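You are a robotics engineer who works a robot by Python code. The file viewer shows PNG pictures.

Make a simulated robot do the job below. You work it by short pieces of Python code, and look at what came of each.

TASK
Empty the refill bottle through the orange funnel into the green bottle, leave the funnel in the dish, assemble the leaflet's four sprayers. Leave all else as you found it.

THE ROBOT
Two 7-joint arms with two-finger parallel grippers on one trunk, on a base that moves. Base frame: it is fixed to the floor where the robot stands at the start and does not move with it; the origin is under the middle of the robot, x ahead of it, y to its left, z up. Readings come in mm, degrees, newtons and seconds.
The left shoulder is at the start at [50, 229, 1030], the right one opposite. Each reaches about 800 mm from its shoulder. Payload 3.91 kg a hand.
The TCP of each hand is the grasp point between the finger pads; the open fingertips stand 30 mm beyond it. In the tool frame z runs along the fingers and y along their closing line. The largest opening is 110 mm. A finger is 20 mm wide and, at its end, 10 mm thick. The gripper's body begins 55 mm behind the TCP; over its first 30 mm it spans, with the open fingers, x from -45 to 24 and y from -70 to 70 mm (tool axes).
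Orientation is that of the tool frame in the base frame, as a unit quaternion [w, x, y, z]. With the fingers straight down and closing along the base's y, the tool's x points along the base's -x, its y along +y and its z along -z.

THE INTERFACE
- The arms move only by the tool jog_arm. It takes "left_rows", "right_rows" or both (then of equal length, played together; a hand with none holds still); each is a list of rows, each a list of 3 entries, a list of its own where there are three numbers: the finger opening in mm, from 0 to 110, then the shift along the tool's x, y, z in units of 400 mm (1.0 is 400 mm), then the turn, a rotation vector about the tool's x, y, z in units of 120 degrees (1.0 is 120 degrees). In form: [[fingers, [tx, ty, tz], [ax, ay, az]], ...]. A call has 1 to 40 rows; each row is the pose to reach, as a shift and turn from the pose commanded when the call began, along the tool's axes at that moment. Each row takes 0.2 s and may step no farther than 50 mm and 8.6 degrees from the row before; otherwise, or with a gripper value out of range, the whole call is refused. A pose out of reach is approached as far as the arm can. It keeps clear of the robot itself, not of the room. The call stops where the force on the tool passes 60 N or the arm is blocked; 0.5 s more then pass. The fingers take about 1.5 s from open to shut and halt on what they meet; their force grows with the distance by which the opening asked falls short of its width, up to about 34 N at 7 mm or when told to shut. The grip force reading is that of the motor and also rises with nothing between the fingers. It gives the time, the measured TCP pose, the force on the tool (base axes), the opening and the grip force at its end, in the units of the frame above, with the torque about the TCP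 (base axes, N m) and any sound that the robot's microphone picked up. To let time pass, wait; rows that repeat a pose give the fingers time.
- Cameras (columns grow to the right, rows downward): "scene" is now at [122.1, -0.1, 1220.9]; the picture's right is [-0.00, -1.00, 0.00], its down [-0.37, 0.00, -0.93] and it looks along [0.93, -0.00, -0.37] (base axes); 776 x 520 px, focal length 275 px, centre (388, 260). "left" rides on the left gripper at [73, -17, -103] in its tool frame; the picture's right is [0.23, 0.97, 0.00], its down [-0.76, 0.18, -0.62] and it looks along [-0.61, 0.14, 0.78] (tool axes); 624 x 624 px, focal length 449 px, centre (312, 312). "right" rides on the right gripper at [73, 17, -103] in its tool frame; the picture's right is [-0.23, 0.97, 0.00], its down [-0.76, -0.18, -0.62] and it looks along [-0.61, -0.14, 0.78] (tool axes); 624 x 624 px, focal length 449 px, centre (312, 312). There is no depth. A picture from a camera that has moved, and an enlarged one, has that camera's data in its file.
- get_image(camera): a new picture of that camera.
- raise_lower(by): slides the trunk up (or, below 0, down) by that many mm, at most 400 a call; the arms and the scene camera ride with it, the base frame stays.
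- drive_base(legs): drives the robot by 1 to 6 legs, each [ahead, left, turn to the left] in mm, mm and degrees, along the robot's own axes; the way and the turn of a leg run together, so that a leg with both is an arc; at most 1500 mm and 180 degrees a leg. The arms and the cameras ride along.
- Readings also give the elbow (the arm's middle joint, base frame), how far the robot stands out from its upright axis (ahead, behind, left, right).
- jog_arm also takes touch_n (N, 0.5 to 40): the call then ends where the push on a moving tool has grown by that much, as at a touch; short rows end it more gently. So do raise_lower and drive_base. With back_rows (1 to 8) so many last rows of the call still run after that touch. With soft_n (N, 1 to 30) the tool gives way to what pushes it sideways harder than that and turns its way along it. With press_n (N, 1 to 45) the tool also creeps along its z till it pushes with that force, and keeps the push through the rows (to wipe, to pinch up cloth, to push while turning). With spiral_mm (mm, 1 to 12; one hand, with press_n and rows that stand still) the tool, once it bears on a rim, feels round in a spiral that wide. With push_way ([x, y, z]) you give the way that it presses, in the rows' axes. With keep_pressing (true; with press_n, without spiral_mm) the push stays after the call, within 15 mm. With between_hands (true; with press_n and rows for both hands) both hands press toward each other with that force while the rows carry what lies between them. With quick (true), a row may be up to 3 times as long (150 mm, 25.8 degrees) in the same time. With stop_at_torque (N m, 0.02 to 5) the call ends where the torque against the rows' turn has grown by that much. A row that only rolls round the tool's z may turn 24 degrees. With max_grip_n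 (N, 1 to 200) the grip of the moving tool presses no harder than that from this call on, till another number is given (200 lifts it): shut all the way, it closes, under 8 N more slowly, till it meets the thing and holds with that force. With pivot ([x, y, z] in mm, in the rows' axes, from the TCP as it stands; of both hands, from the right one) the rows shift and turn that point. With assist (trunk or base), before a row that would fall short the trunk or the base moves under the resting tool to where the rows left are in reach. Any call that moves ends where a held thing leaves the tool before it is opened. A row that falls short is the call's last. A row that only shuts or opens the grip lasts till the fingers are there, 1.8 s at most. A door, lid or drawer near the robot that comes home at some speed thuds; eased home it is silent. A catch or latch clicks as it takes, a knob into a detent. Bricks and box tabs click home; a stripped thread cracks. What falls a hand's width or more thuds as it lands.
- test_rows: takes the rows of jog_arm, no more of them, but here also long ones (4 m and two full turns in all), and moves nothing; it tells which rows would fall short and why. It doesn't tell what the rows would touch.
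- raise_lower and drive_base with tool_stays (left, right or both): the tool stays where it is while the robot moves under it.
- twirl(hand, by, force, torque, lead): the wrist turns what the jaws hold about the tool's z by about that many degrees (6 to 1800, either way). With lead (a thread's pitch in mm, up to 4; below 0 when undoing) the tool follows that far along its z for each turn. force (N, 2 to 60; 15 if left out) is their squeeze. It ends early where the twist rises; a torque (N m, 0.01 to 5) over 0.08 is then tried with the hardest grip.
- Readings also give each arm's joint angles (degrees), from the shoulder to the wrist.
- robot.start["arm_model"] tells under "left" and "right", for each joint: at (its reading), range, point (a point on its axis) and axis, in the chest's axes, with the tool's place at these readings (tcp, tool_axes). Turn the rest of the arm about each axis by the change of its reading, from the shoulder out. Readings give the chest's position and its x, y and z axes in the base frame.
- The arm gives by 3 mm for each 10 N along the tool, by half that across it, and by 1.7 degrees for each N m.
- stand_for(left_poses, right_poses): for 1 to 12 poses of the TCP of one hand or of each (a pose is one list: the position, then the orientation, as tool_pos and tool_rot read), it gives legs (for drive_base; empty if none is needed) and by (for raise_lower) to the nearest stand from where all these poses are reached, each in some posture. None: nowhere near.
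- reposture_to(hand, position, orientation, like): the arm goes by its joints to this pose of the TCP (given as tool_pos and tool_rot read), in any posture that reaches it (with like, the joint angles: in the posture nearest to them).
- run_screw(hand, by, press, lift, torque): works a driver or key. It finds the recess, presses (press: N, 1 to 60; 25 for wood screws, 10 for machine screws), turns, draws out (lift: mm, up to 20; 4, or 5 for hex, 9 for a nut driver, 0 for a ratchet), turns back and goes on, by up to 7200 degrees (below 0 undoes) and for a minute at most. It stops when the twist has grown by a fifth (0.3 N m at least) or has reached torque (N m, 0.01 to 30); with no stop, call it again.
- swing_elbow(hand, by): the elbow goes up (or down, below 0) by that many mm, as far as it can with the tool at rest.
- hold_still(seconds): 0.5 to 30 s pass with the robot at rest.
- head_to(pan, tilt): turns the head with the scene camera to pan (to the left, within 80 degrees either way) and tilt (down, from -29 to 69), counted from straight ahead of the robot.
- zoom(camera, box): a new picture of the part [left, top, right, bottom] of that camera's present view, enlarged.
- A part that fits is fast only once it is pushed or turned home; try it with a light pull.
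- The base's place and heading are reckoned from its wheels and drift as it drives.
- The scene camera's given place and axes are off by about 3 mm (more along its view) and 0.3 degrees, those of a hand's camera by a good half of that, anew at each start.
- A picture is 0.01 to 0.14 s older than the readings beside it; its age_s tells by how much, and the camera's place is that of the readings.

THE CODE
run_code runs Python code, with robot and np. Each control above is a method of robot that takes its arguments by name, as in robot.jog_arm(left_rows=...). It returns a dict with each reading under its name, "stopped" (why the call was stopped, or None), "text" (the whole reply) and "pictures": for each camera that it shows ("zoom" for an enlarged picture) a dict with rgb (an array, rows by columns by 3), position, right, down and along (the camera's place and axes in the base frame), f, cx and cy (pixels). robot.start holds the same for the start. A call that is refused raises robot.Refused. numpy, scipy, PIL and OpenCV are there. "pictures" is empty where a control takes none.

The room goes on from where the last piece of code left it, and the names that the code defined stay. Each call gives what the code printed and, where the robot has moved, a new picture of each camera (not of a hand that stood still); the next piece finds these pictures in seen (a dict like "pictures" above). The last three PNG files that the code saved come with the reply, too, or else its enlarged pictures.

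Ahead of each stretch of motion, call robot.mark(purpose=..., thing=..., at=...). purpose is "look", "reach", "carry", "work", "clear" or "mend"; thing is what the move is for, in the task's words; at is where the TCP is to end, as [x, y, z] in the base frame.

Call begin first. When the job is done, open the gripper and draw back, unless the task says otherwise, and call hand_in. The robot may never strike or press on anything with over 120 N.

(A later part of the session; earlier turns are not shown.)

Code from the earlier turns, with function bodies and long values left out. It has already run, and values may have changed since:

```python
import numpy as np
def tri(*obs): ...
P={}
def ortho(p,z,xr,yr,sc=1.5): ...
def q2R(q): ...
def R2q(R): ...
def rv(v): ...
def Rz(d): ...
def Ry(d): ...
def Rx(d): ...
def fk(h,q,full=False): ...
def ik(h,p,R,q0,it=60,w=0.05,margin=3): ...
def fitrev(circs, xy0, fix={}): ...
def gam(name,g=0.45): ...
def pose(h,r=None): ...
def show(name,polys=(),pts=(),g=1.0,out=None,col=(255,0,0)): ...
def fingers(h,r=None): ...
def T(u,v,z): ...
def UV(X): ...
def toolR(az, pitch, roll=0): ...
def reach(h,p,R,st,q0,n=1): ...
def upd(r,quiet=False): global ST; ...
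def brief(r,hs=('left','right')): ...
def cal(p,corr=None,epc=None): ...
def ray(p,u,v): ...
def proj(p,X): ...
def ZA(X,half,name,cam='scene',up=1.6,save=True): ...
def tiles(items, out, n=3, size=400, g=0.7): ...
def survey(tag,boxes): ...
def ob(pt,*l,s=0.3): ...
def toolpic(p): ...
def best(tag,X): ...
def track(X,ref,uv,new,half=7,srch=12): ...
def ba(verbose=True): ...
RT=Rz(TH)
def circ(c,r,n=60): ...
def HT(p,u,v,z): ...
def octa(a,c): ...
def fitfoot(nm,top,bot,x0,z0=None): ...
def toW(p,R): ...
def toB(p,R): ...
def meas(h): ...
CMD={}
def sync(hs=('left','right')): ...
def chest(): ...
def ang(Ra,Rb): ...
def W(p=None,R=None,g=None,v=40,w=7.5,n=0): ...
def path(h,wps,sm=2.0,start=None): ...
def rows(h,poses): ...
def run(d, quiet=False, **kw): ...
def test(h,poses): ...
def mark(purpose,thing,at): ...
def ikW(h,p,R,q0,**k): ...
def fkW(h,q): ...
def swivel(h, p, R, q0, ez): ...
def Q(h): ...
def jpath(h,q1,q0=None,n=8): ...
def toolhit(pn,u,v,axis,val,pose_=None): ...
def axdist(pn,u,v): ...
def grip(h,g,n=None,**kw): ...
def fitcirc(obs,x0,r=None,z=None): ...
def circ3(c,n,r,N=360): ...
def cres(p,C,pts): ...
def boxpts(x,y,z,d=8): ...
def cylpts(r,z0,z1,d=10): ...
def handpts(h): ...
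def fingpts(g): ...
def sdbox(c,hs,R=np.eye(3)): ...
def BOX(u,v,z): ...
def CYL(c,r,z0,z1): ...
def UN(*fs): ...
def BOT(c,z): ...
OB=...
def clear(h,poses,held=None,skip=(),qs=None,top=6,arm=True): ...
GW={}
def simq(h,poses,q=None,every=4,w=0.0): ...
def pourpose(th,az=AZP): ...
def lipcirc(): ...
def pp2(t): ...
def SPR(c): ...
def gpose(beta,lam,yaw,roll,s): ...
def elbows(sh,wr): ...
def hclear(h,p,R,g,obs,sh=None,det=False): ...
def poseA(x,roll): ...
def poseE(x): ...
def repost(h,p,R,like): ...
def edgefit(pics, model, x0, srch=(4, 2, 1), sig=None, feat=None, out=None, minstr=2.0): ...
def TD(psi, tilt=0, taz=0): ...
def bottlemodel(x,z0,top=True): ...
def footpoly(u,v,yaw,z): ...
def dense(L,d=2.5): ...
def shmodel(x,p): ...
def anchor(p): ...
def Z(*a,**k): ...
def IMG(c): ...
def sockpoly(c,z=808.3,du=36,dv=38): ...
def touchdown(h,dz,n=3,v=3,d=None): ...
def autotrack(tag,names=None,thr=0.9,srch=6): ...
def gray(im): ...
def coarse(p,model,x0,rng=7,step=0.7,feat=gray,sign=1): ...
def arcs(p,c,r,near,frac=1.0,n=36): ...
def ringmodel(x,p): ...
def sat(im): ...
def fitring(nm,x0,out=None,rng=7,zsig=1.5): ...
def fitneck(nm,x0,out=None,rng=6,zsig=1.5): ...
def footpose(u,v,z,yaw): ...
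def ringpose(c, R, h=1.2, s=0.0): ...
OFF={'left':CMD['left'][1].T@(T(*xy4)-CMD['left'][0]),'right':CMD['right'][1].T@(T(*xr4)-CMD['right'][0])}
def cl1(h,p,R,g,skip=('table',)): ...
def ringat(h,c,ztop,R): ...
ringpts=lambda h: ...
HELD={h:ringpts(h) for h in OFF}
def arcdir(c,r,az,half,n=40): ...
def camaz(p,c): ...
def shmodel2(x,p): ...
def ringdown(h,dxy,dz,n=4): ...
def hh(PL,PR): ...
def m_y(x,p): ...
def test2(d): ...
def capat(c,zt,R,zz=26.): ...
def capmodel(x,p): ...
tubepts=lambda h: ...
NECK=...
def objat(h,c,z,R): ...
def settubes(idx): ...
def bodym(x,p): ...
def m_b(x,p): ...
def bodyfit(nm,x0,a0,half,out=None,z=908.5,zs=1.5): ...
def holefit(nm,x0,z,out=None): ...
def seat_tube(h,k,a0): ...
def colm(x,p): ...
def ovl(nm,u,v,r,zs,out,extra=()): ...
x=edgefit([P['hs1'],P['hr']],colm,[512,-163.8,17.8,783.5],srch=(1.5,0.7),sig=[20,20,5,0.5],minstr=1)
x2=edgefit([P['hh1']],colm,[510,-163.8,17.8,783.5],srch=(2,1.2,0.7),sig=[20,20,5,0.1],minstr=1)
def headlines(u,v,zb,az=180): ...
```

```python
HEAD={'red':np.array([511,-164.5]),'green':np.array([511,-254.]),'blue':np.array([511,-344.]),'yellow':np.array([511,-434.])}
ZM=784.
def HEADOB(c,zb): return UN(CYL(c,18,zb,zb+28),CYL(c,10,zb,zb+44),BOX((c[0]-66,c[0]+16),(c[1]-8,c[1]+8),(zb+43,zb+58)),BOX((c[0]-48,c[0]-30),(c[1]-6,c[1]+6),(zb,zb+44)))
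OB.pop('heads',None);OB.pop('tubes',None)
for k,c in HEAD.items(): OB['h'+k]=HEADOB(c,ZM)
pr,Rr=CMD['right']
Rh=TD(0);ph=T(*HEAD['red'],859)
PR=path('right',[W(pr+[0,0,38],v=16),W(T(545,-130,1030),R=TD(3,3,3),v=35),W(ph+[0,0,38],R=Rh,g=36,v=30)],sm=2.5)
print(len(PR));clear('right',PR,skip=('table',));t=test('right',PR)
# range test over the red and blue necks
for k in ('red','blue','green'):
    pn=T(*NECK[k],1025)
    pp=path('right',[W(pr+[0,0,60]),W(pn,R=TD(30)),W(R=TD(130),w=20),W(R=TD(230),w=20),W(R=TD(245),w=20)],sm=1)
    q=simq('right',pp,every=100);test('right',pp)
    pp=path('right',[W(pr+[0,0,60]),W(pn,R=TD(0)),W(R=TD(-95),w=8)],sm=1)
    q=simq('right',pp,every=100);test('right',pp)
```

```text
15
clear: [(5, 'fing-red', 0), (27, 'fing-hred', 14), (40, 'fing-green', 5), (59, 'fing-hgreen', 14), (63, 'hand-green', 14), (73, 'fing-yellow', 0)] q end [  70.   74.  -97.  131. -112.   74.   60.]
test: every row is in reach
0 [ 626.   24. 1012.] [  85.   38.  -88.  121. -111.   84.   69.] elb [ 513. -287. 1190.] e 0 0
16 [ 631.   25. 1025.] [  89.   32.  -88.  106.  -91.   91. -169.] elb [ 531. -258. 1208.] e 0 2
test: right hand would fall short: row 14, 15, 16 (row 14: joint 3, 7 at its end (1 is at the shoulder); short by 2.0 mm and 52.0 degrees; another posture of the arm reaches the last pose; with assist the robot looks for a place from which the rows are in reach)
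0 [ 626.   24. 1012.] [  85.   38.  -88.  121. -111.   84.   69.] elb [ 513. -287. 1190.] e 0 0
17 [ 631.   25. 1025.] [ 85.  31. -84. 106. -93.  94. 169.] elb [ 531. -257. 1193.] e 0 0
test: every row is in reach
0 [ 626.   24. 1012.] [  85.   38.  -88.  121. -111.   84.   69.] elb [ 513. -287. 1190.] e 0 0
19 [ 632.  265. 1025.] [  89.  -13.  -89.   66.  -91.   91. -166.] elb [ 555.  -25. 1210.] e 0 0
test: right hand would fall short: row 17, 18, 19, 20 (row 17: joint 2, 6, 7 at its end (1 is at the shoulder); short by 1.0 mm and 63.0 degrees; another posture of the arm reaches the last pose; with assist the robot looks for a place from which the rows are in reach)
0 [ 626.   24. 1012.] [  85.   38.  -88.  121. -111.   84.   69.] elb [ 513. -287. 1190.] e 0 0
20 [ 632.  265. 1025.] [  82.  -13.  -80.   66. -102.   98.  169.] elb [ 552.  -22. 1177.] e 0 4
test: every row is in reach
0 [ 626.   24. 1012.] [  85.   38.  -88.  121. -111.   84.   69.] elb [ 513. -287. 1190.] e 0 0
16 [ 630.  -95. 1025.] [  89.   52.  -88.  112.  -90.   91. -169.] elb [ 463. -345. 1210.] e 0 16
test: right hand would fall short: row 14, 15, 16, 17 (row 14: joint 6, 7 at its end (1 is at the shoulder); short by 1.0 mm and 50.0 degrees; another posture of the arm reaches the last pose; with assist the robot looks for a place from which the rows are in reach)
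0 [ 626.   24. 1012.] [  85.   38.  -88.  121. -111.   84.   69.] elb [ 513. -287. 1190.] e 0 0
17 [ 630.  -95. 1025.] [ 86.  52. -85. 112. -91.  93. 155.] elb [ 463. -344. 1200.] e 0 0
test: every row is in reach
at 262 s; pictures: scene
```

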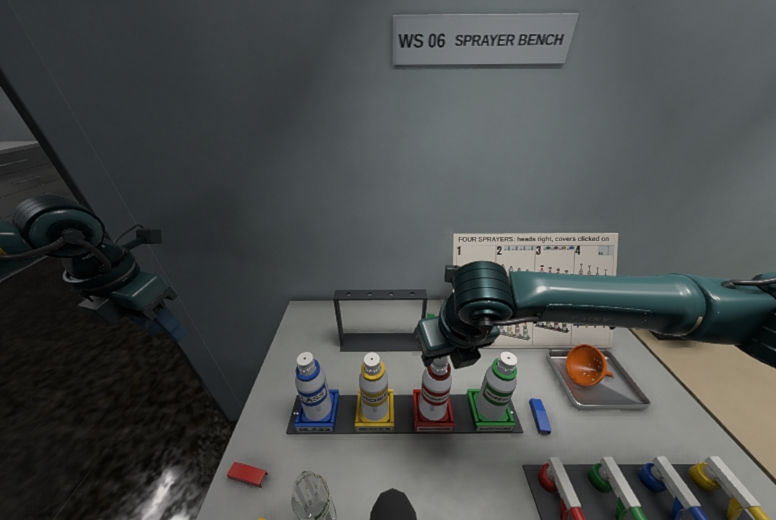

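```python
_rows0=rows
def rows(h,poses):
    out=_rows0(h,poses);prev=np.zeros(3)
    for r in out:
        v=np.array(r[2],float)*120;a=np.linalg.norm(v)
        if a>1e-6:
            c=[v/a*(a+360*k) for k in (-2,-1,0,1)];v=min(c,key=lambda x:np.linalg.norm(x-prev))
        prev=v;r[2]=[float(x) for x in v/120]
    return out
for k,top in (('red',235),('blue',240),('green',220)):
    pn=T(*NECK[k],1025)
    pp=path('right',[W(pr+[0,0,60]),W(pn,R=TD(30)),W(R=TD(130),w=20),W(R=TD(top),w=20)],sm=1)
    test('right',pp)
print(robot.start['arm_model']['right'])
```

```text
test: every row is in reach
test: every row is in reach
test: every row is in reach
{'at': [13.1, 112.06, 11.56, 126.32, -57.58, 96.19, -142.2], 'range': [[-66.0, 170.0], [-23.0, 147.0], [-147.0, 147.0], [2.0, 144.0], [-164.0, 164.0], [-115.0, 115.0], [-172.0, 172.0]], 'point': [[50.0, -164.6, 0.0], [50.0, -229.0, 0.0], [42.1, -315.2, 34.0], [41.8, -514.8, 121.5], [126.7, -470.3, 142.5], [286.9, -346.0, 164.5], [286.9, -346.0, 109.5]], 'axis': [[0.0, -1.0, 0.0], [-0.974, 0.0, -0.2267], [-0.0851, -0.9268, 0.3658], [-0.401, 0.368, 0.8389], [0.7854, 0.6095, 0.108], [-0.6131, 0.79, -0.0004], [0.0004, -0.0002, -1.0]], 'slides': [False, False, False, False, False, False, False], 'tcp': [287.0, -346.0, -25.5], 'tool_axes': [[-1.0, -0.0002, -0.0004], [-0.0002, 1.0, -0.0002], [0.0004, -0.0002, -1.0]]}
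at 262 s; pictures: scene
```

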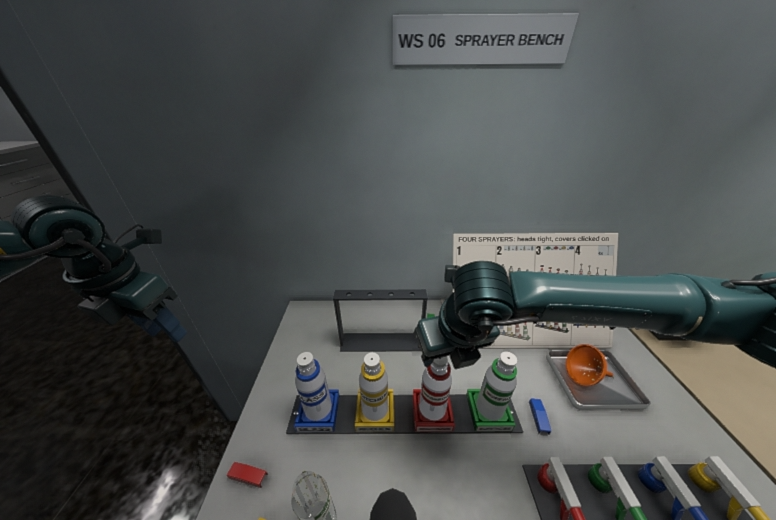

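```python
mark('reach','red head',PR[-1][0])
r=run({'right':PR})
ZA(T(*HEAD['red']-[15,0],820),55,'hd1','right')
x=edgefit([P['hd1']],colm,[*HEAD['red'],17.7,784],srch=(3,1.5,0.7),sig=[20,20,0.3,1],minstr=1)
show('hd1',headlines(x[0],x[1],x[3]),out='hd1f',g=0.7,col=(0,255,255))
```

```text
right world [ 511.  -165.   896.5] err [ 0.  -0.5 -0.5] ang 0.5
t 265.0 stopped None ["right joints allow a turn about the tool's z of: [110.0, -230.0]"] chest [190.3, 136.7, 1215.1]
  right uvz [ 509.3 -165.9  895.9] F [ 1.  -0.  -0.3] M [-0.01  0.    0.01] gap 36.5 grip 0.1 q [67, 74, -95, 131, -113, 74, 60] elb [ 352. -409. 1174.]
fit [ 510.06 -162.66   17.84  784.08] n 29 inl 1.00
at 265 s; pictures: scene, right, hd1.png, hd1f.png
```

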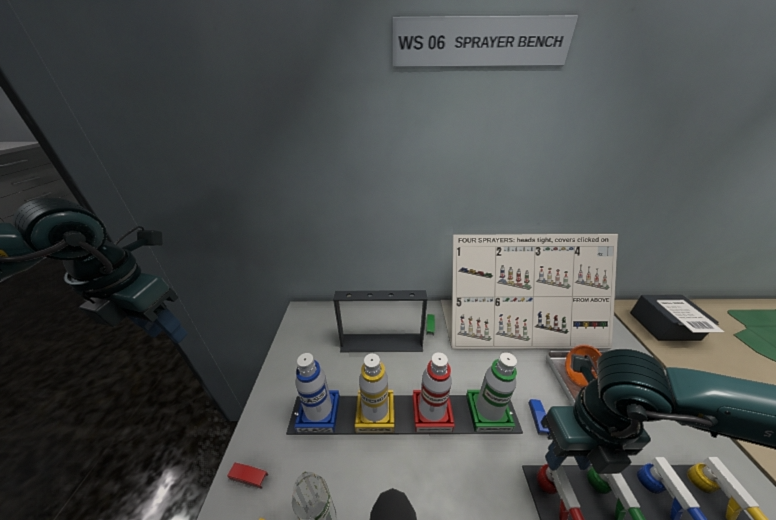

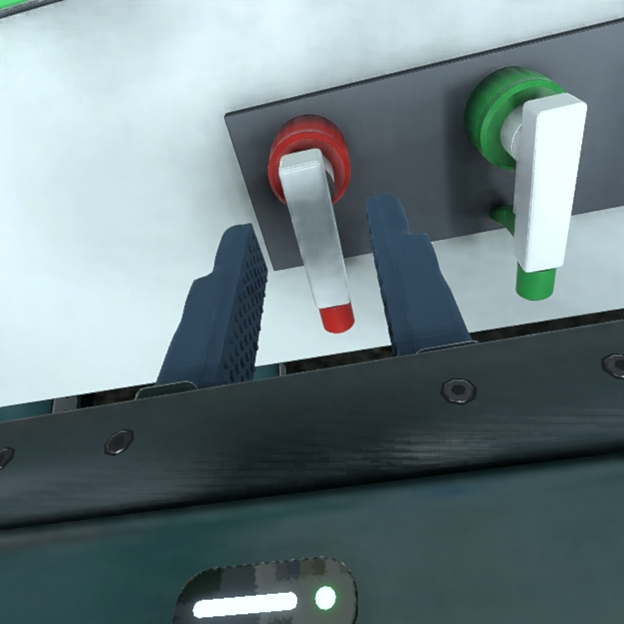

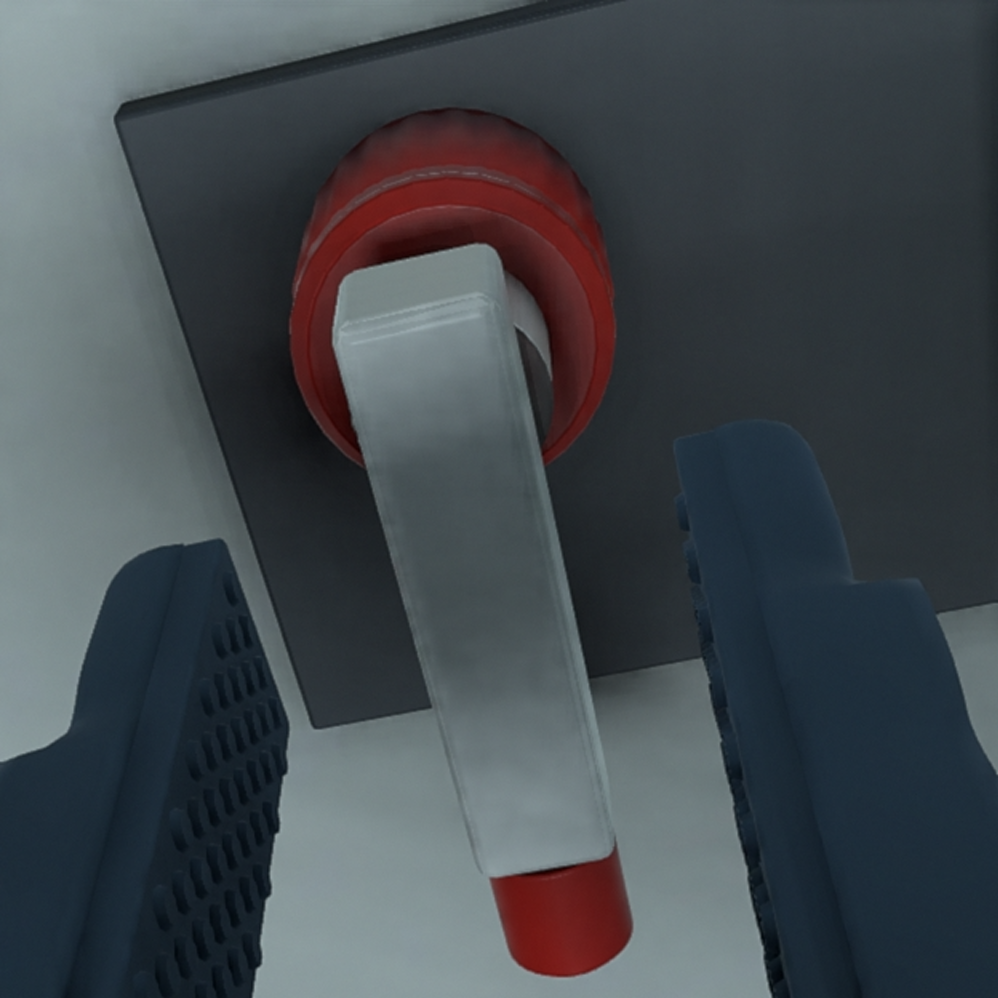

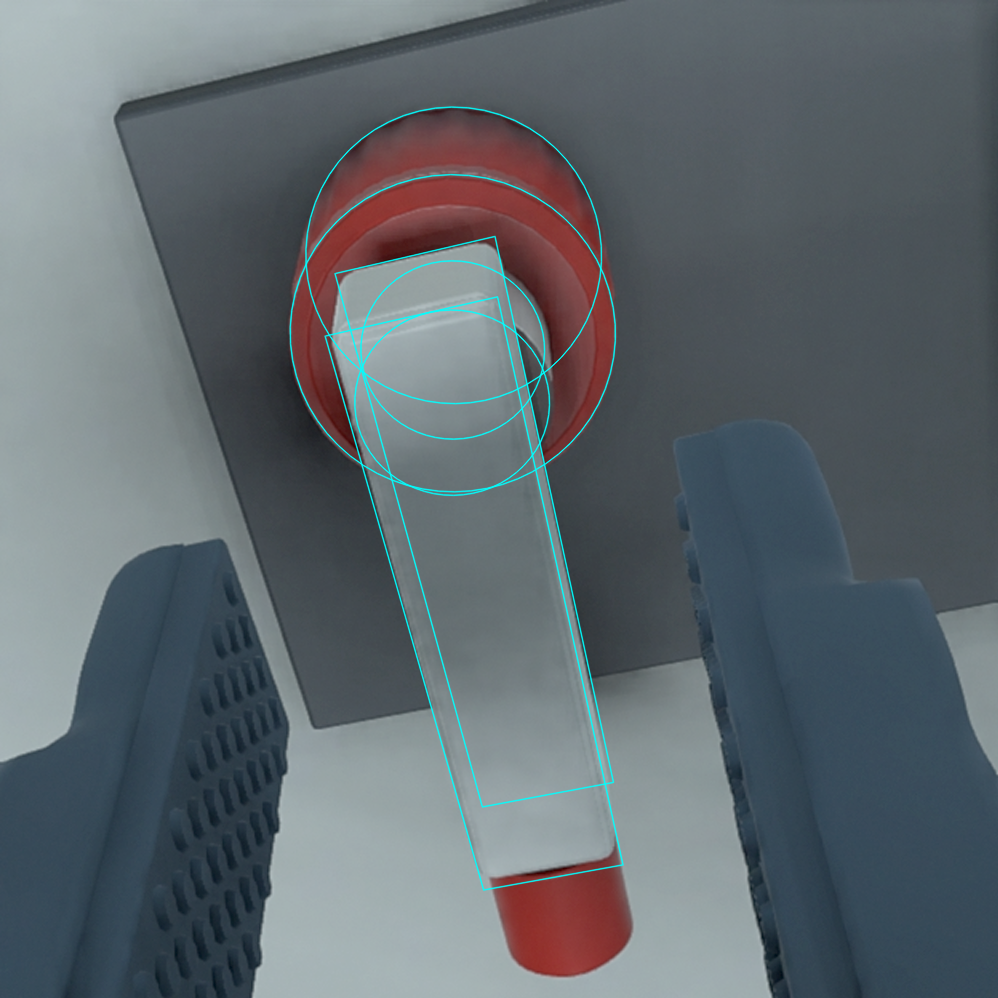

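```python
def headm(x,p,prm=None):
    prm=prm if prm is not None else HPRM
    c=T(x[0],x[1],x[2]);az=camaz(p,c);A=RT@Rz(180+x[3]);w,zt,fr,bk,zc=prm
    ln=lambda a,b,n=14: (np.array(a,float)+(np.array(b,float)-a)*np.linspace(0,1,n)[:,None])@A.T+c
    return [arcdir(c,17.8,az,60,24),arcdir(c+[0,0,zc],17.9,az+100,28,10),arcdir(c+[0,0,zc],17.9,az-100,28,10),
            ln([12,-w,zt],[46,-w,zt]),ln([20,w,zt-14],[40,w,zt-14],8),ln([fr,-5,zt],[fr,5,zt],6),ln([-bk,-5,zt-14],[-bk,5,zt-14],6)]
HPRM=[7.5,57.3,49.3,15.6,24.5]
xx=edgefit([P['hd1']],lambda x,p:headm(x[:4],p,x[4:]),[510.06,-162.66,784,0]+HPRM,srch=(0.8,0.5),sig=[5,5,0.3,3,1,0.5,2,2,2],out=['hd1g'],minstr=1)
HPRM=list(xx[4:])
pr,Rr=CMD['right'];tg=T(xx[0],xx[1],859)
PR=path('right',[W(np.r_[tg[:2],pr[2]-14],R=TD(xx[3]),v=6),W(tg,v=5,g=28)],sm=1.5)
mark('reach','red head',tg)
r=run({'right':PR},touch_n=3)
ZA(T(*HEAD['red']-[15,0],820),55,'hd2','right')
x2=edgefit([P['hd2']],headm,xx[:4],srch=(1.5,0.8,0.5),sig=[5,5,2,3],out=['hd2g'],minstr=1);print(UV(CMD['right'][0]))
```

```text
fit [ 510.09 -162.65  784.02   -0.36    7.94   57.31   49.68   16.06   25.83] n 71 inl 0.99
right world [ 510.2 -164.   859.9] err [ 0.1 -1.3  0.9] ang 0.2
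t 267.3 stopped None ["right joints allow a turn about the tool's z of: [110.0, -240.0]"] chest [190.3, 136.7, 1215.1]
  right uvz [ 509.6 -165.3  860.4] F [ 0.  -0.8  1.2] M [0.   0.02 0.02] gap 28.2 grip 0.1 q [63, 71, -97, 127, -118, 70, 62] elb [ 359. -402. 1157.]
fit [ 509.88 -162.74  783.45   -0.03] n 66 inl 0.98
[ 510.12 -163.04  859.27]
at 267 s; pictures: scene, right, hd1g.png, hd2.png, hd2g.png
```

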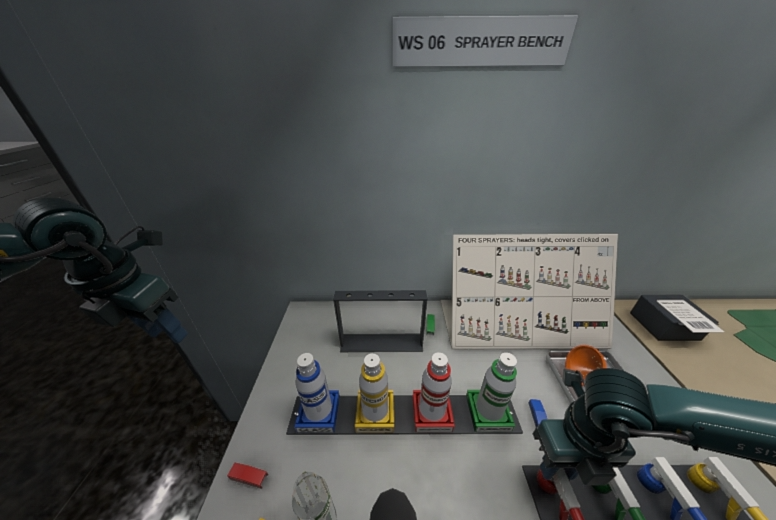

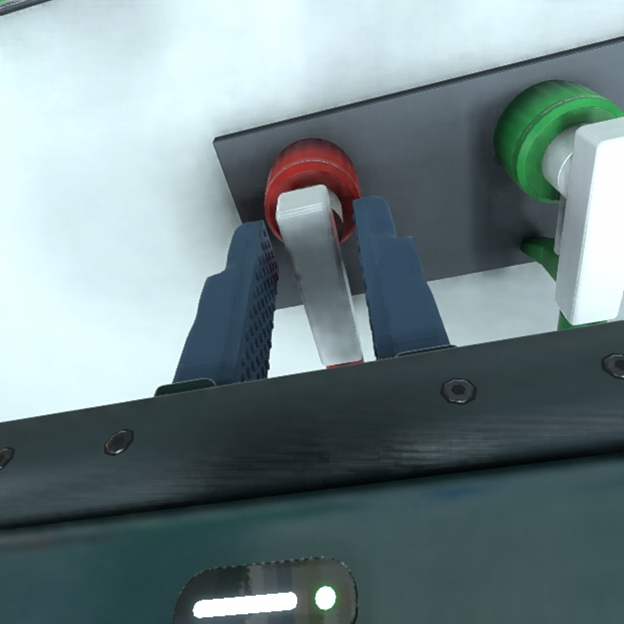

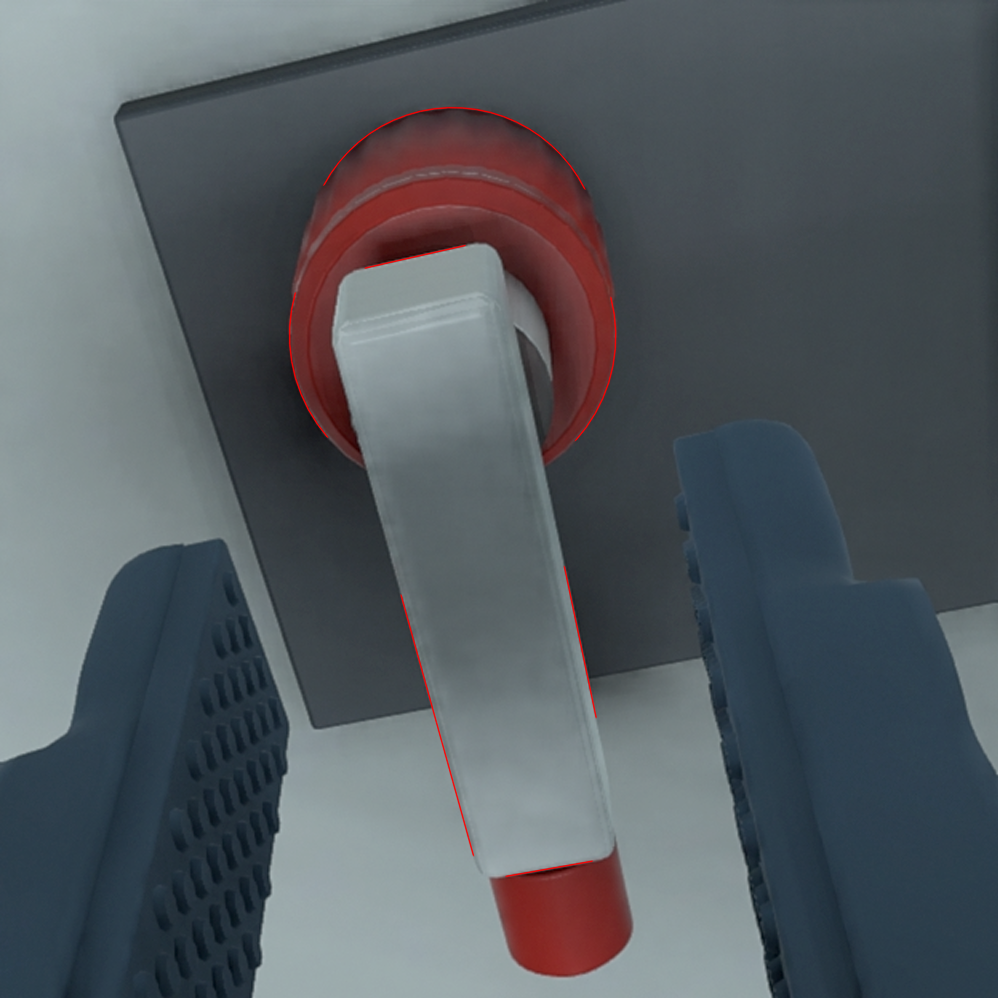

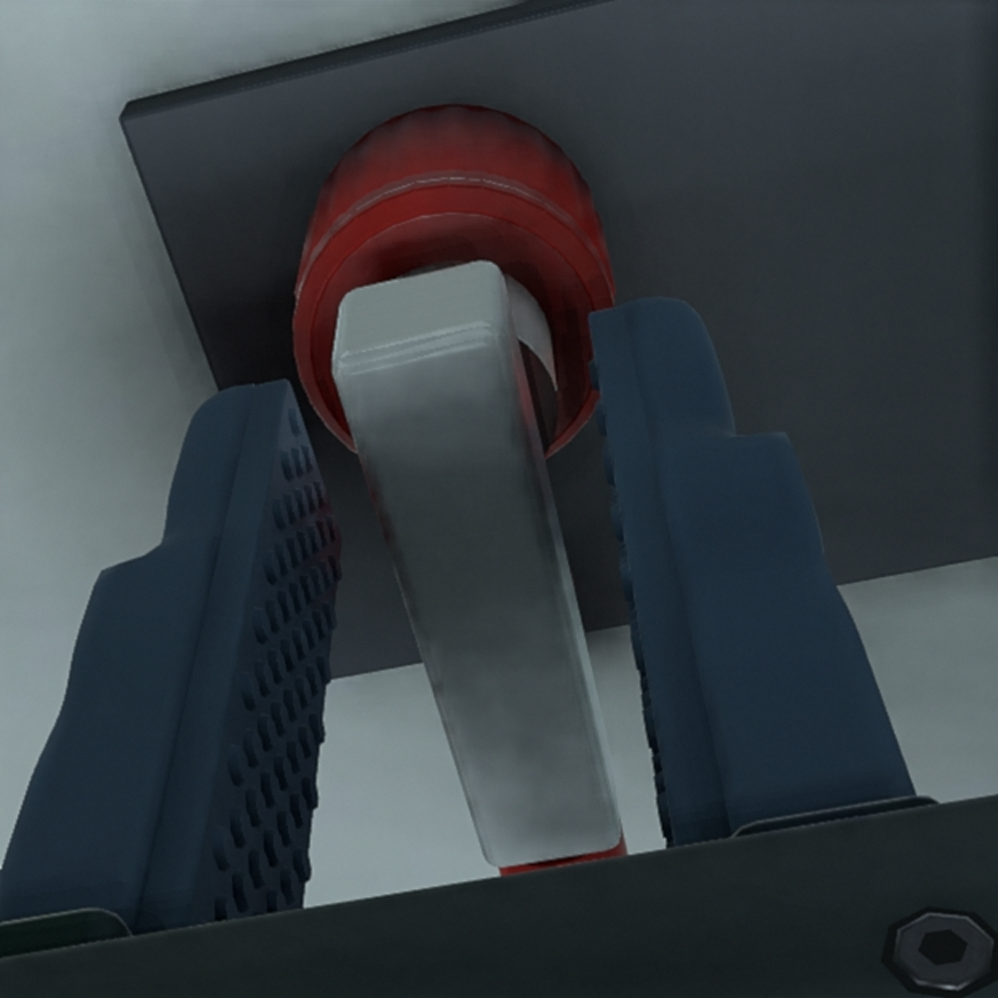

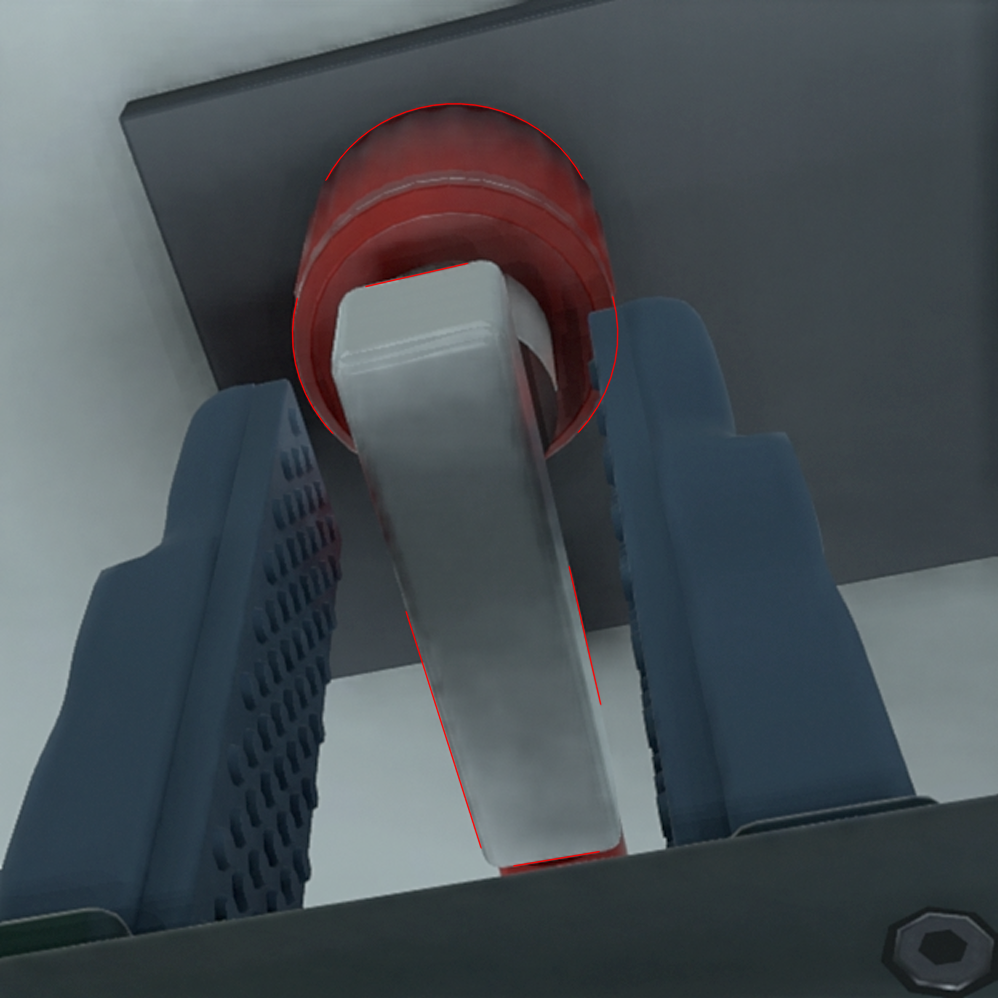

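```python
grip('right',0,26)
ZA(T(*HEAD['red']-[15,0],820),55,'hd3','right')
x3=edgefit([P['hd3']],headm,x2,srch=(1.0,0.5),sig=[5,5,2,3],out=['hd3g'],minstr=1)
OFF['right']=CMD['right'][1].T@(T(*x3[:3])-CMD['right'][0]);print(OFF['right'])
def headpts(h):
    X=np.vstack([cylpts(18,0,28,6),cylpts(10,28,44,6),boxpts((-66,16),(-8,8),(43,58),6),boxpts((-48,-30),(-6,6),(0,44),6)])
    return X@RT.T@CMD[h][1]+OFF[h]
HELD['right']=headpts('right');GW['right']=15
OB.pop('hred')
def psi_of(R):
    x=UV(R[:,0]);return np.degrees(np.arctan2(x[1],x[0]))
def headcarry(k,psi1,via,zh=981,w=13):
    p,R=CMD['right'];ps0=psi_of(R);Rp=lambda a: Rz(a-ps0)@R
    e=objat('right',NECK[k],zh,Rp(psi1));pts=[p+[0,0,70],np.r_[p[:2]*0.85+e[:2]*0.15,1045]]+[T(*x) for x in via]+[e+[0,0,22]]
    L=np.cumsum([np.linalg.norm(b-a) for a,b in zip(pts[:-1],pts[1:])]);an=psi1*L/L[-1]
    wp=[W(p+[0,0,15],v=10),W(pts[0],v=28)];a0=0;q0=pts[0]
    for q,a in zip(pts[1:],an):
        n=int(np.ceil(abs(a-a0)/100))
        for j in range(1,n+1): wp.append(W(q0+(q-q0)*j/n,R=Rp(a0+(a-a0)*j/n),v=40,w=w))
        a0=a;q0=q
    wp.append(W(e,v=12))
    return path('right',wp,sm=2.5)
NECK['red']=np.array([631.5,25.8])
PR=headcarry('red',232,[(570,-50,1085)])
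print(len(PR));clear('right',PR,held=HELD['right'],skip=('table',));t=test('right',PR)
```

```text
right world [ 510.1 -163.8  859.9] err [-0.  -0.8  0.7] ang 0.4
t 268.4 stopped None ["right joints allow a turn about the tool's z of: [110.0, -240.0]"] chest [190.3, 136.7, 1215.1]
  right uvz [ 509.5 -165.2  860.3] F [-0.9  1.  -0.8] M [ 0.02 -0.03 -0.02] gap 15.0 grip 22.5 q [63, 71, -97, 127, -118, 71, 62] elb [ 363. -400. 1157.]
fit [ 509.92 -163.02  783.75    0.24] n 58 inl 0.98
[-0.18 -0.31 75.72]
26
clear: [(14, 'held-red', 25), (36, 'held-green', 15), (55, 'held-hgreen', 0), (56, 'hand-green', 0), (59, 'fing-hgreen', 0), (60, 'fing-red', 25)] q end [  88.   31.  -81.  105.  -90.   98. -158.]
test: every row is in reach
at 268 s; pictures: scene, right, hd3.png, hd3g.png
```

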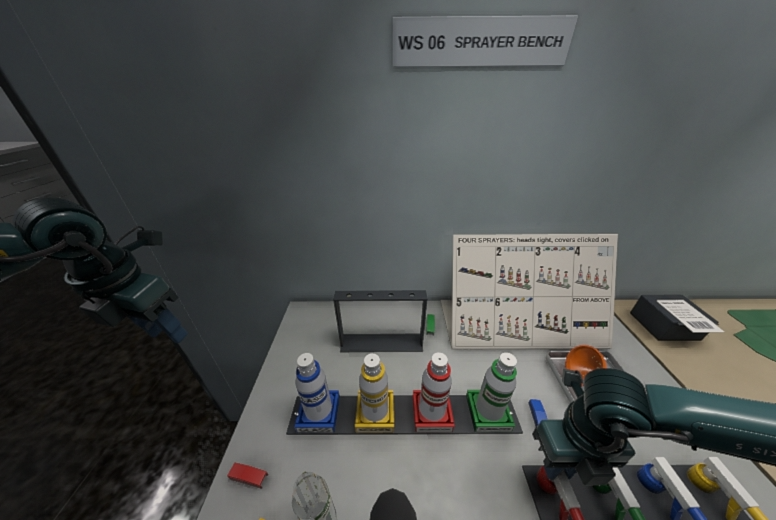

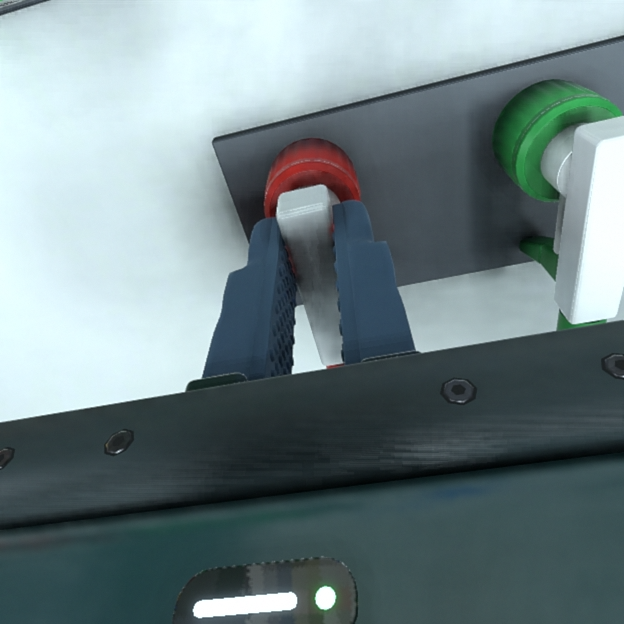

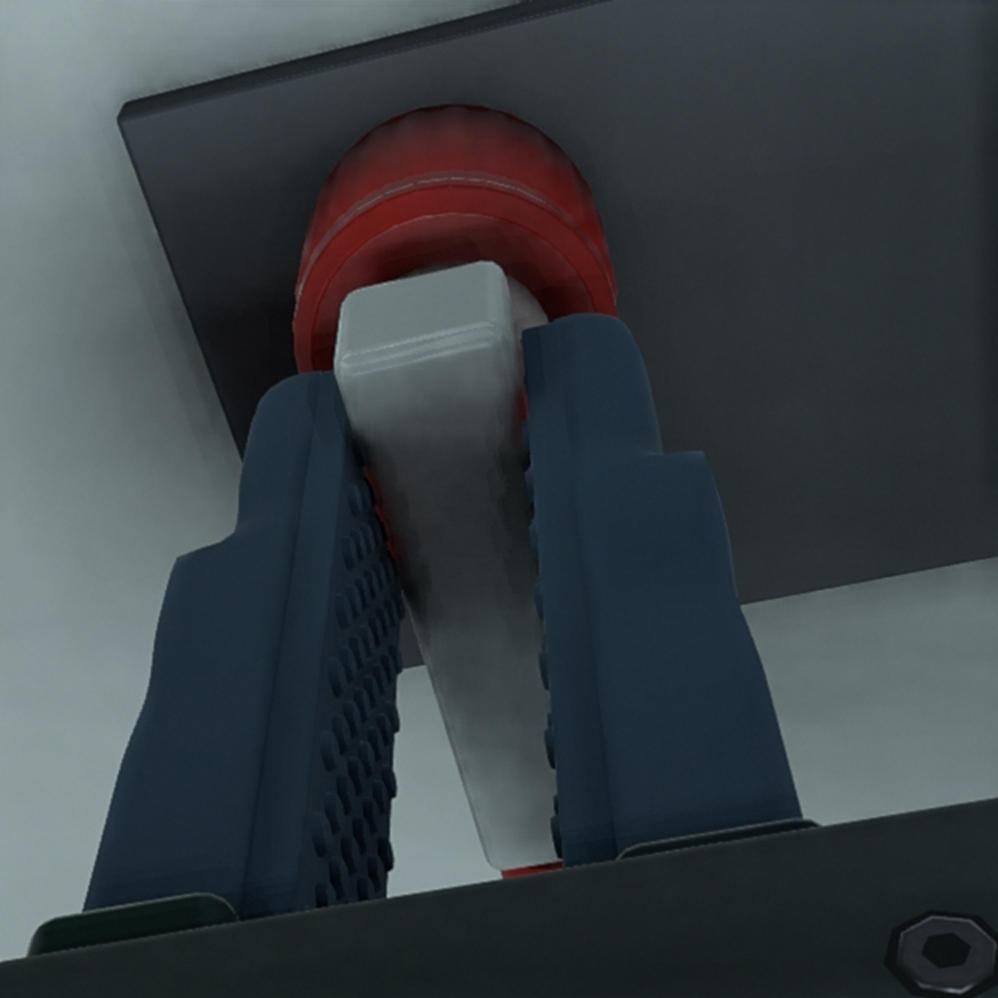

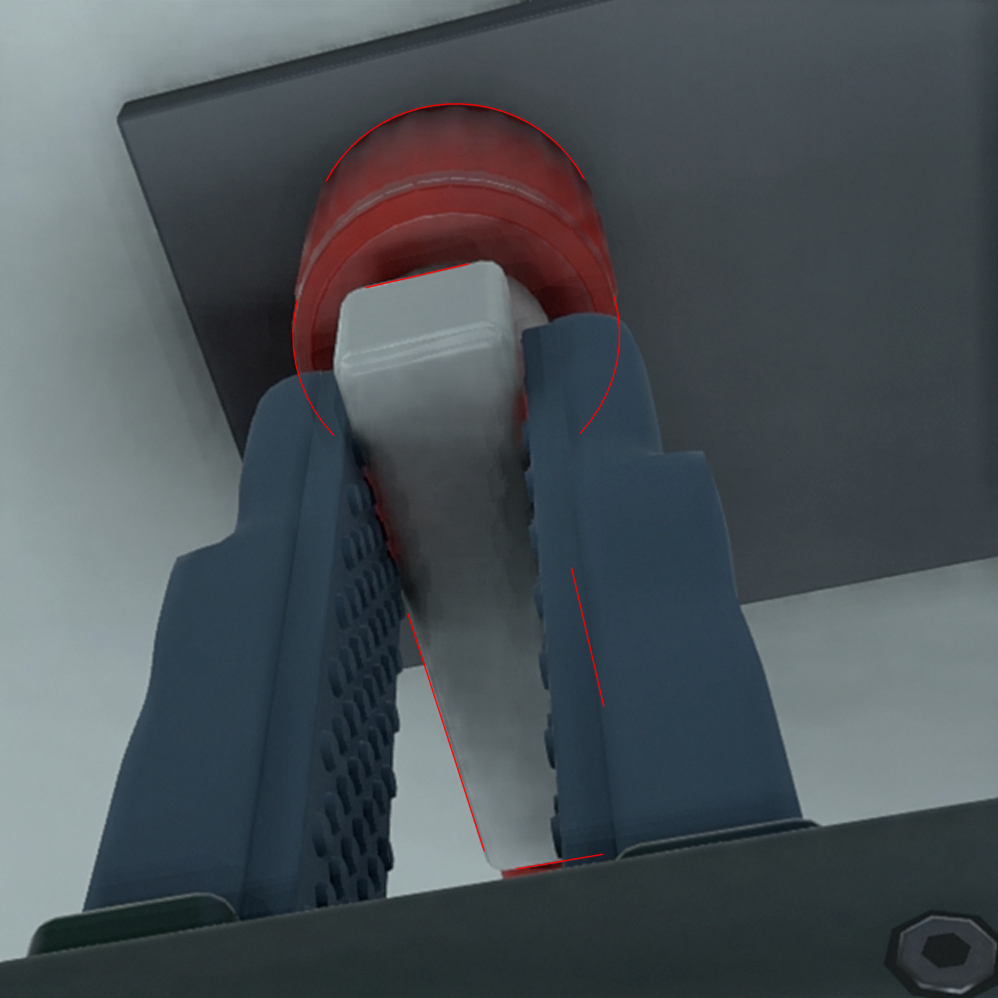

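```python
mark('carry','red head',PR[-1][0])
try: r=run({'right':PR})
except robot.Refused as e:
    print('refused',e);r=run({'right':PR},quick=True)
ZA(T(*NECK['red'],965),55,'hn1','right');ZA(T(*NECK['red'],985),55,'hn1s','scene')
print(UV(CMD['right'][0]+CMD['right'][1]@OFF['right']),psi_of(CMD['right'][1]),UV(meas('right')[1][:,2]))
```

```text
refused row 6 steps farther than a row can; nothing moved
right world [ 633.5   26.2 1056.4] err [ 2.3  0.4 -0.3] ang 0.3
t 273.8 stopped None ["right joints allow a turn about the tool's z of: [330.0, -10.0]"] chest [192.5, 136.7, 1210.5]
  right uvz [ 630.7   26.2 1056. ] F [-0.7 -0.   0.2] M [-0.01  0.   -0.02] gap 15.0 grip 21.6 q [89, 30, -82, 105, -89, 98, -158] elb [ 532. -255. 1210.]
[632.15  25.83 980.9 ] -128.0605336037864 [-0. -0. -1.]
at 274 s; pictures: scene, right, hn1.png, hn1s.png
```

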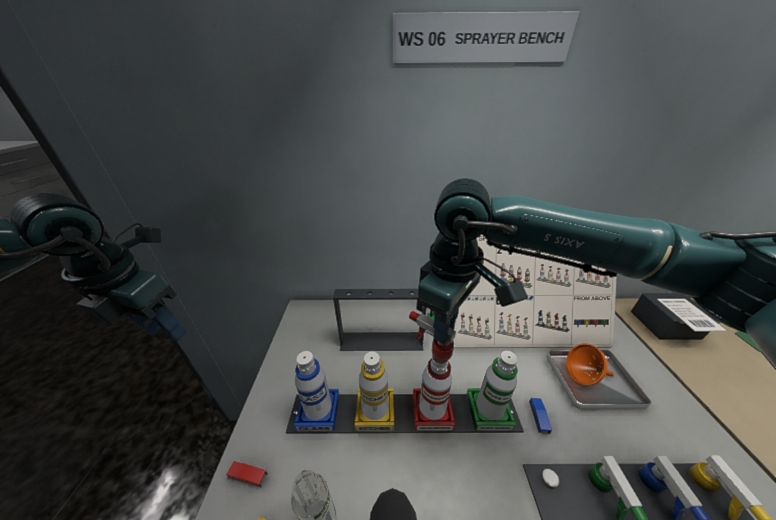

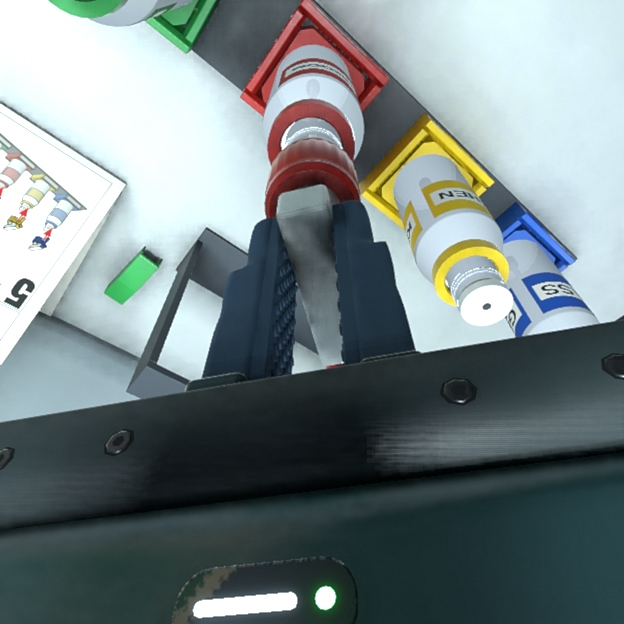

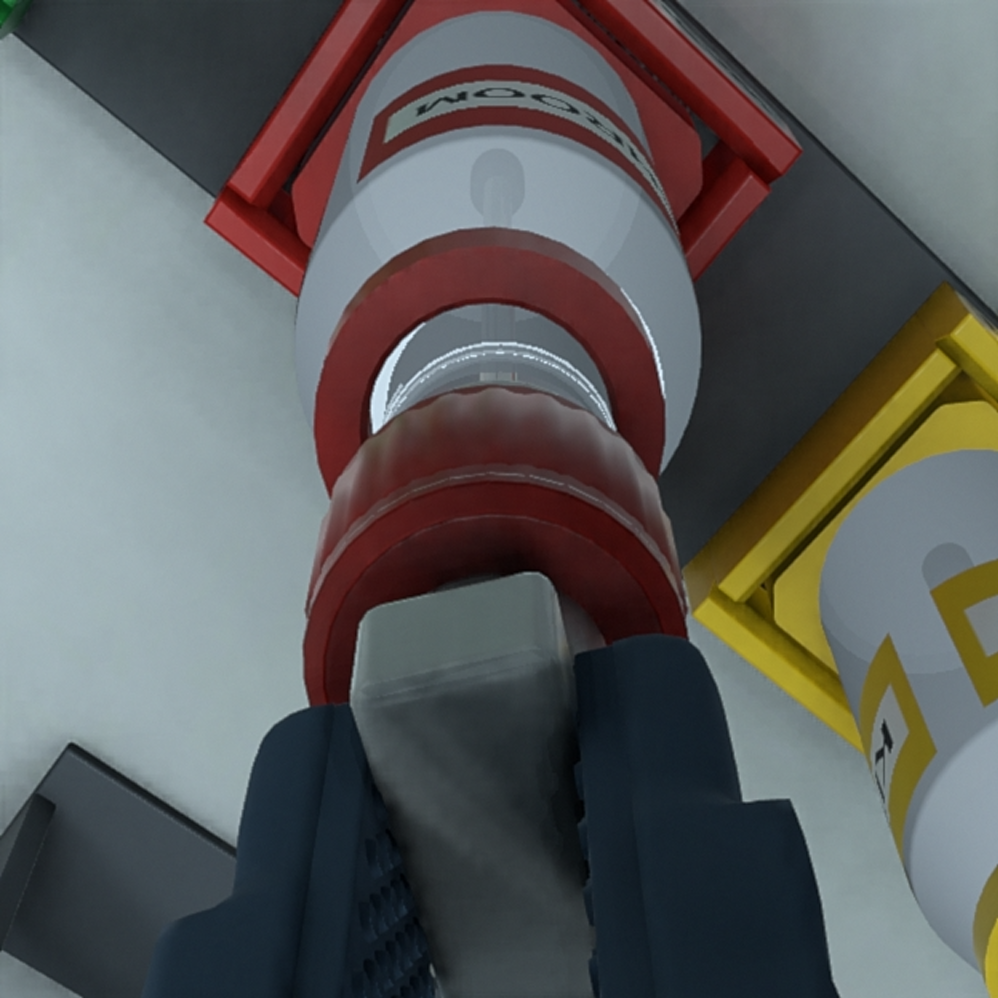

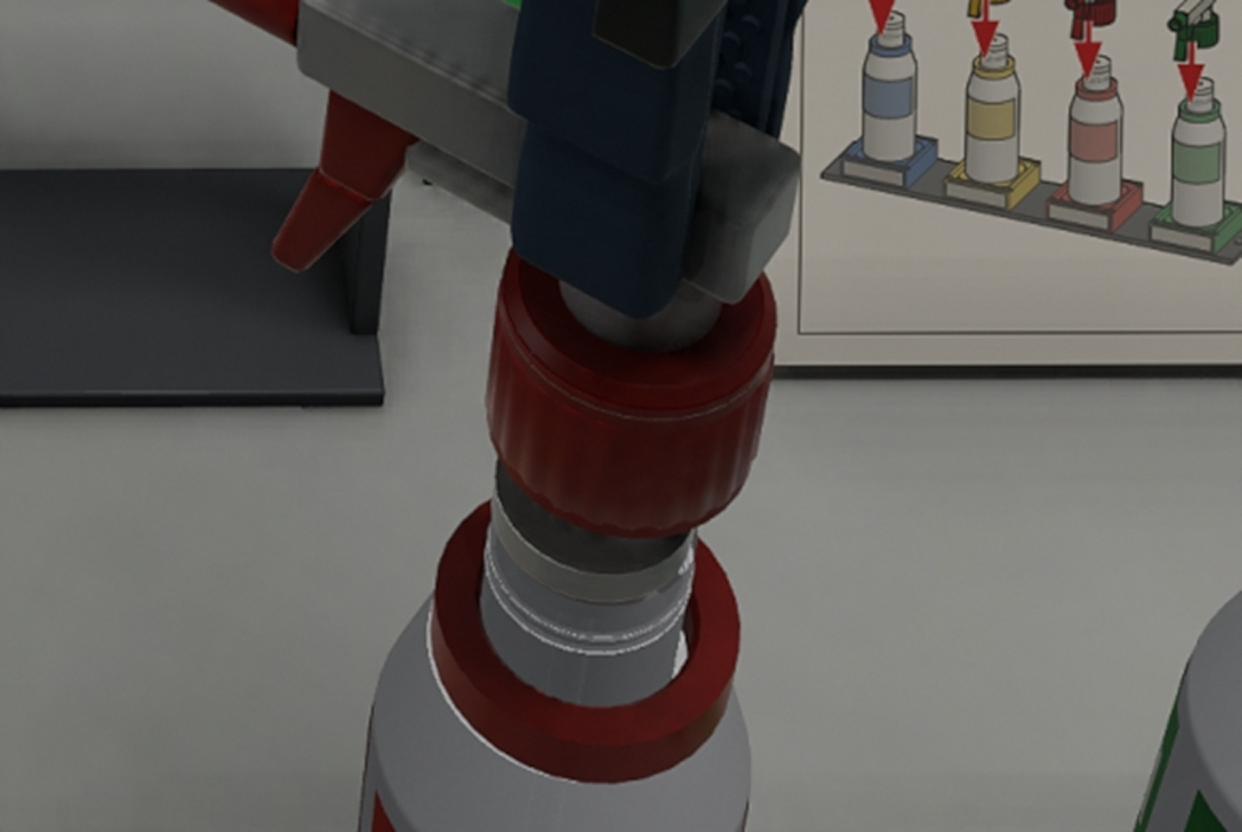

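```python
def sidem(r,z,half=25,n=14,off=88):
    def m(x,p):
        c=T(x[0],x[1],z);az=camaz(p,c);return [arcdir(c,r,az+s*off,half,n) for s in (1,-1)]
    return m
def latdir(nm,c):
    a=np.radians(camaz(P[nm],c));return np.array([-np.sin(a),np.cos(a)]),np.array([np.cos(a),np.sin(a)])
def silh(r,z0,z1,n=8):
    def m(x,p):
        L=[]
        for s in (1,-1):
            c=T(x[0],x[1],0);d=UV(cal(p)['position']-c)[:2];D=np.linalg.norm(d);a=np.arctan2(d[1],d[0])+s*np.arccos(r/D)
            L.append(np.array([T(x[0]+r*np.cos(a),x[1]+r*np.sin(a),z) for z in np.linspace(z0,z1,n)]))
        return L
    return m
def align_head(k,nh='hn1',ns='hn1s'):
    c=UV(CMD['right'][0]+CMD['right'][1]@OFF['right']);zc=c[2]
    colb=lambda x,p:[arcdir(T(x[0],x[1],zc),17.8,camaz(p,T(*c)),70,36)]
    ch=edgefit([P[nh]],colb,c[:2],srch=(1.0,0.6),minstr=1)
    bh=edgefit([P[nh]],sidem(27.4,909),NECK[k],srch=(2.0,1.0,0.6),minstr=1,out=['al1'])
    m1=lambda x,p:[arcdir(T(x[0],x[1],zc),17.8,camaz(p,T(*c)),80,36)]
    cs=edgefit([P[ns]],m1,coarse(P[ns],m1,c[:2],3,0.4,feat=sat),srch=(1.0,0.6),minstr=0.8,feat=sat)
    m2=lambda x,p:[arcdir(T(x[0],x[1],960.7),13.9,camaz(p,T(*c)),70,30)]+silh(13.9,961,965,4)(x,p)+silh(27.4,880,905,8)(x,p)
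    bs=edgefit([P[ns]],m2,NECK[k]+[0.7,0],srch=(1.5,0.8,0.5),minstr=0.6)
    show(ns,m1(cs,P[ns])+m2(bs,P[ns]),out='al2',g=0.7,col=(0,255,255))
    l1,a1=latdir(nh,T(*c));l2,a2=latdir(ns,T(*c))
    A=np.array([l1,l2,0.3*a1,0.3*a2]);b=np.array([l1@(bh-ch),l2@(bs-cs),0.3*a1@(bh-ch),0.3*a2@(bs-cs)])
    d=np.linalg.lstsq(A,b,rcond=None)[0];print('hand d',bh-ch,'scene d',bs-cs,'=>',d,'res',(A@d-b).round(2));return d
d=align_head('red')
```

```text
fit [632.12  25.87] n 35 inl 0.91
fit [633.17  27.38] n 26 inl 0.96
fit [633.3   24.92] n 35 inl 1.00
fit [633.41  26.31] n 41 inl 0.90
hand d [1.05 1.52] scene d [0.11 1.39] => [0.66 1.24] res [-0.03 -0.02  0.14 -0.17]
at 274 s; pictures: al1.png, al2.png
```

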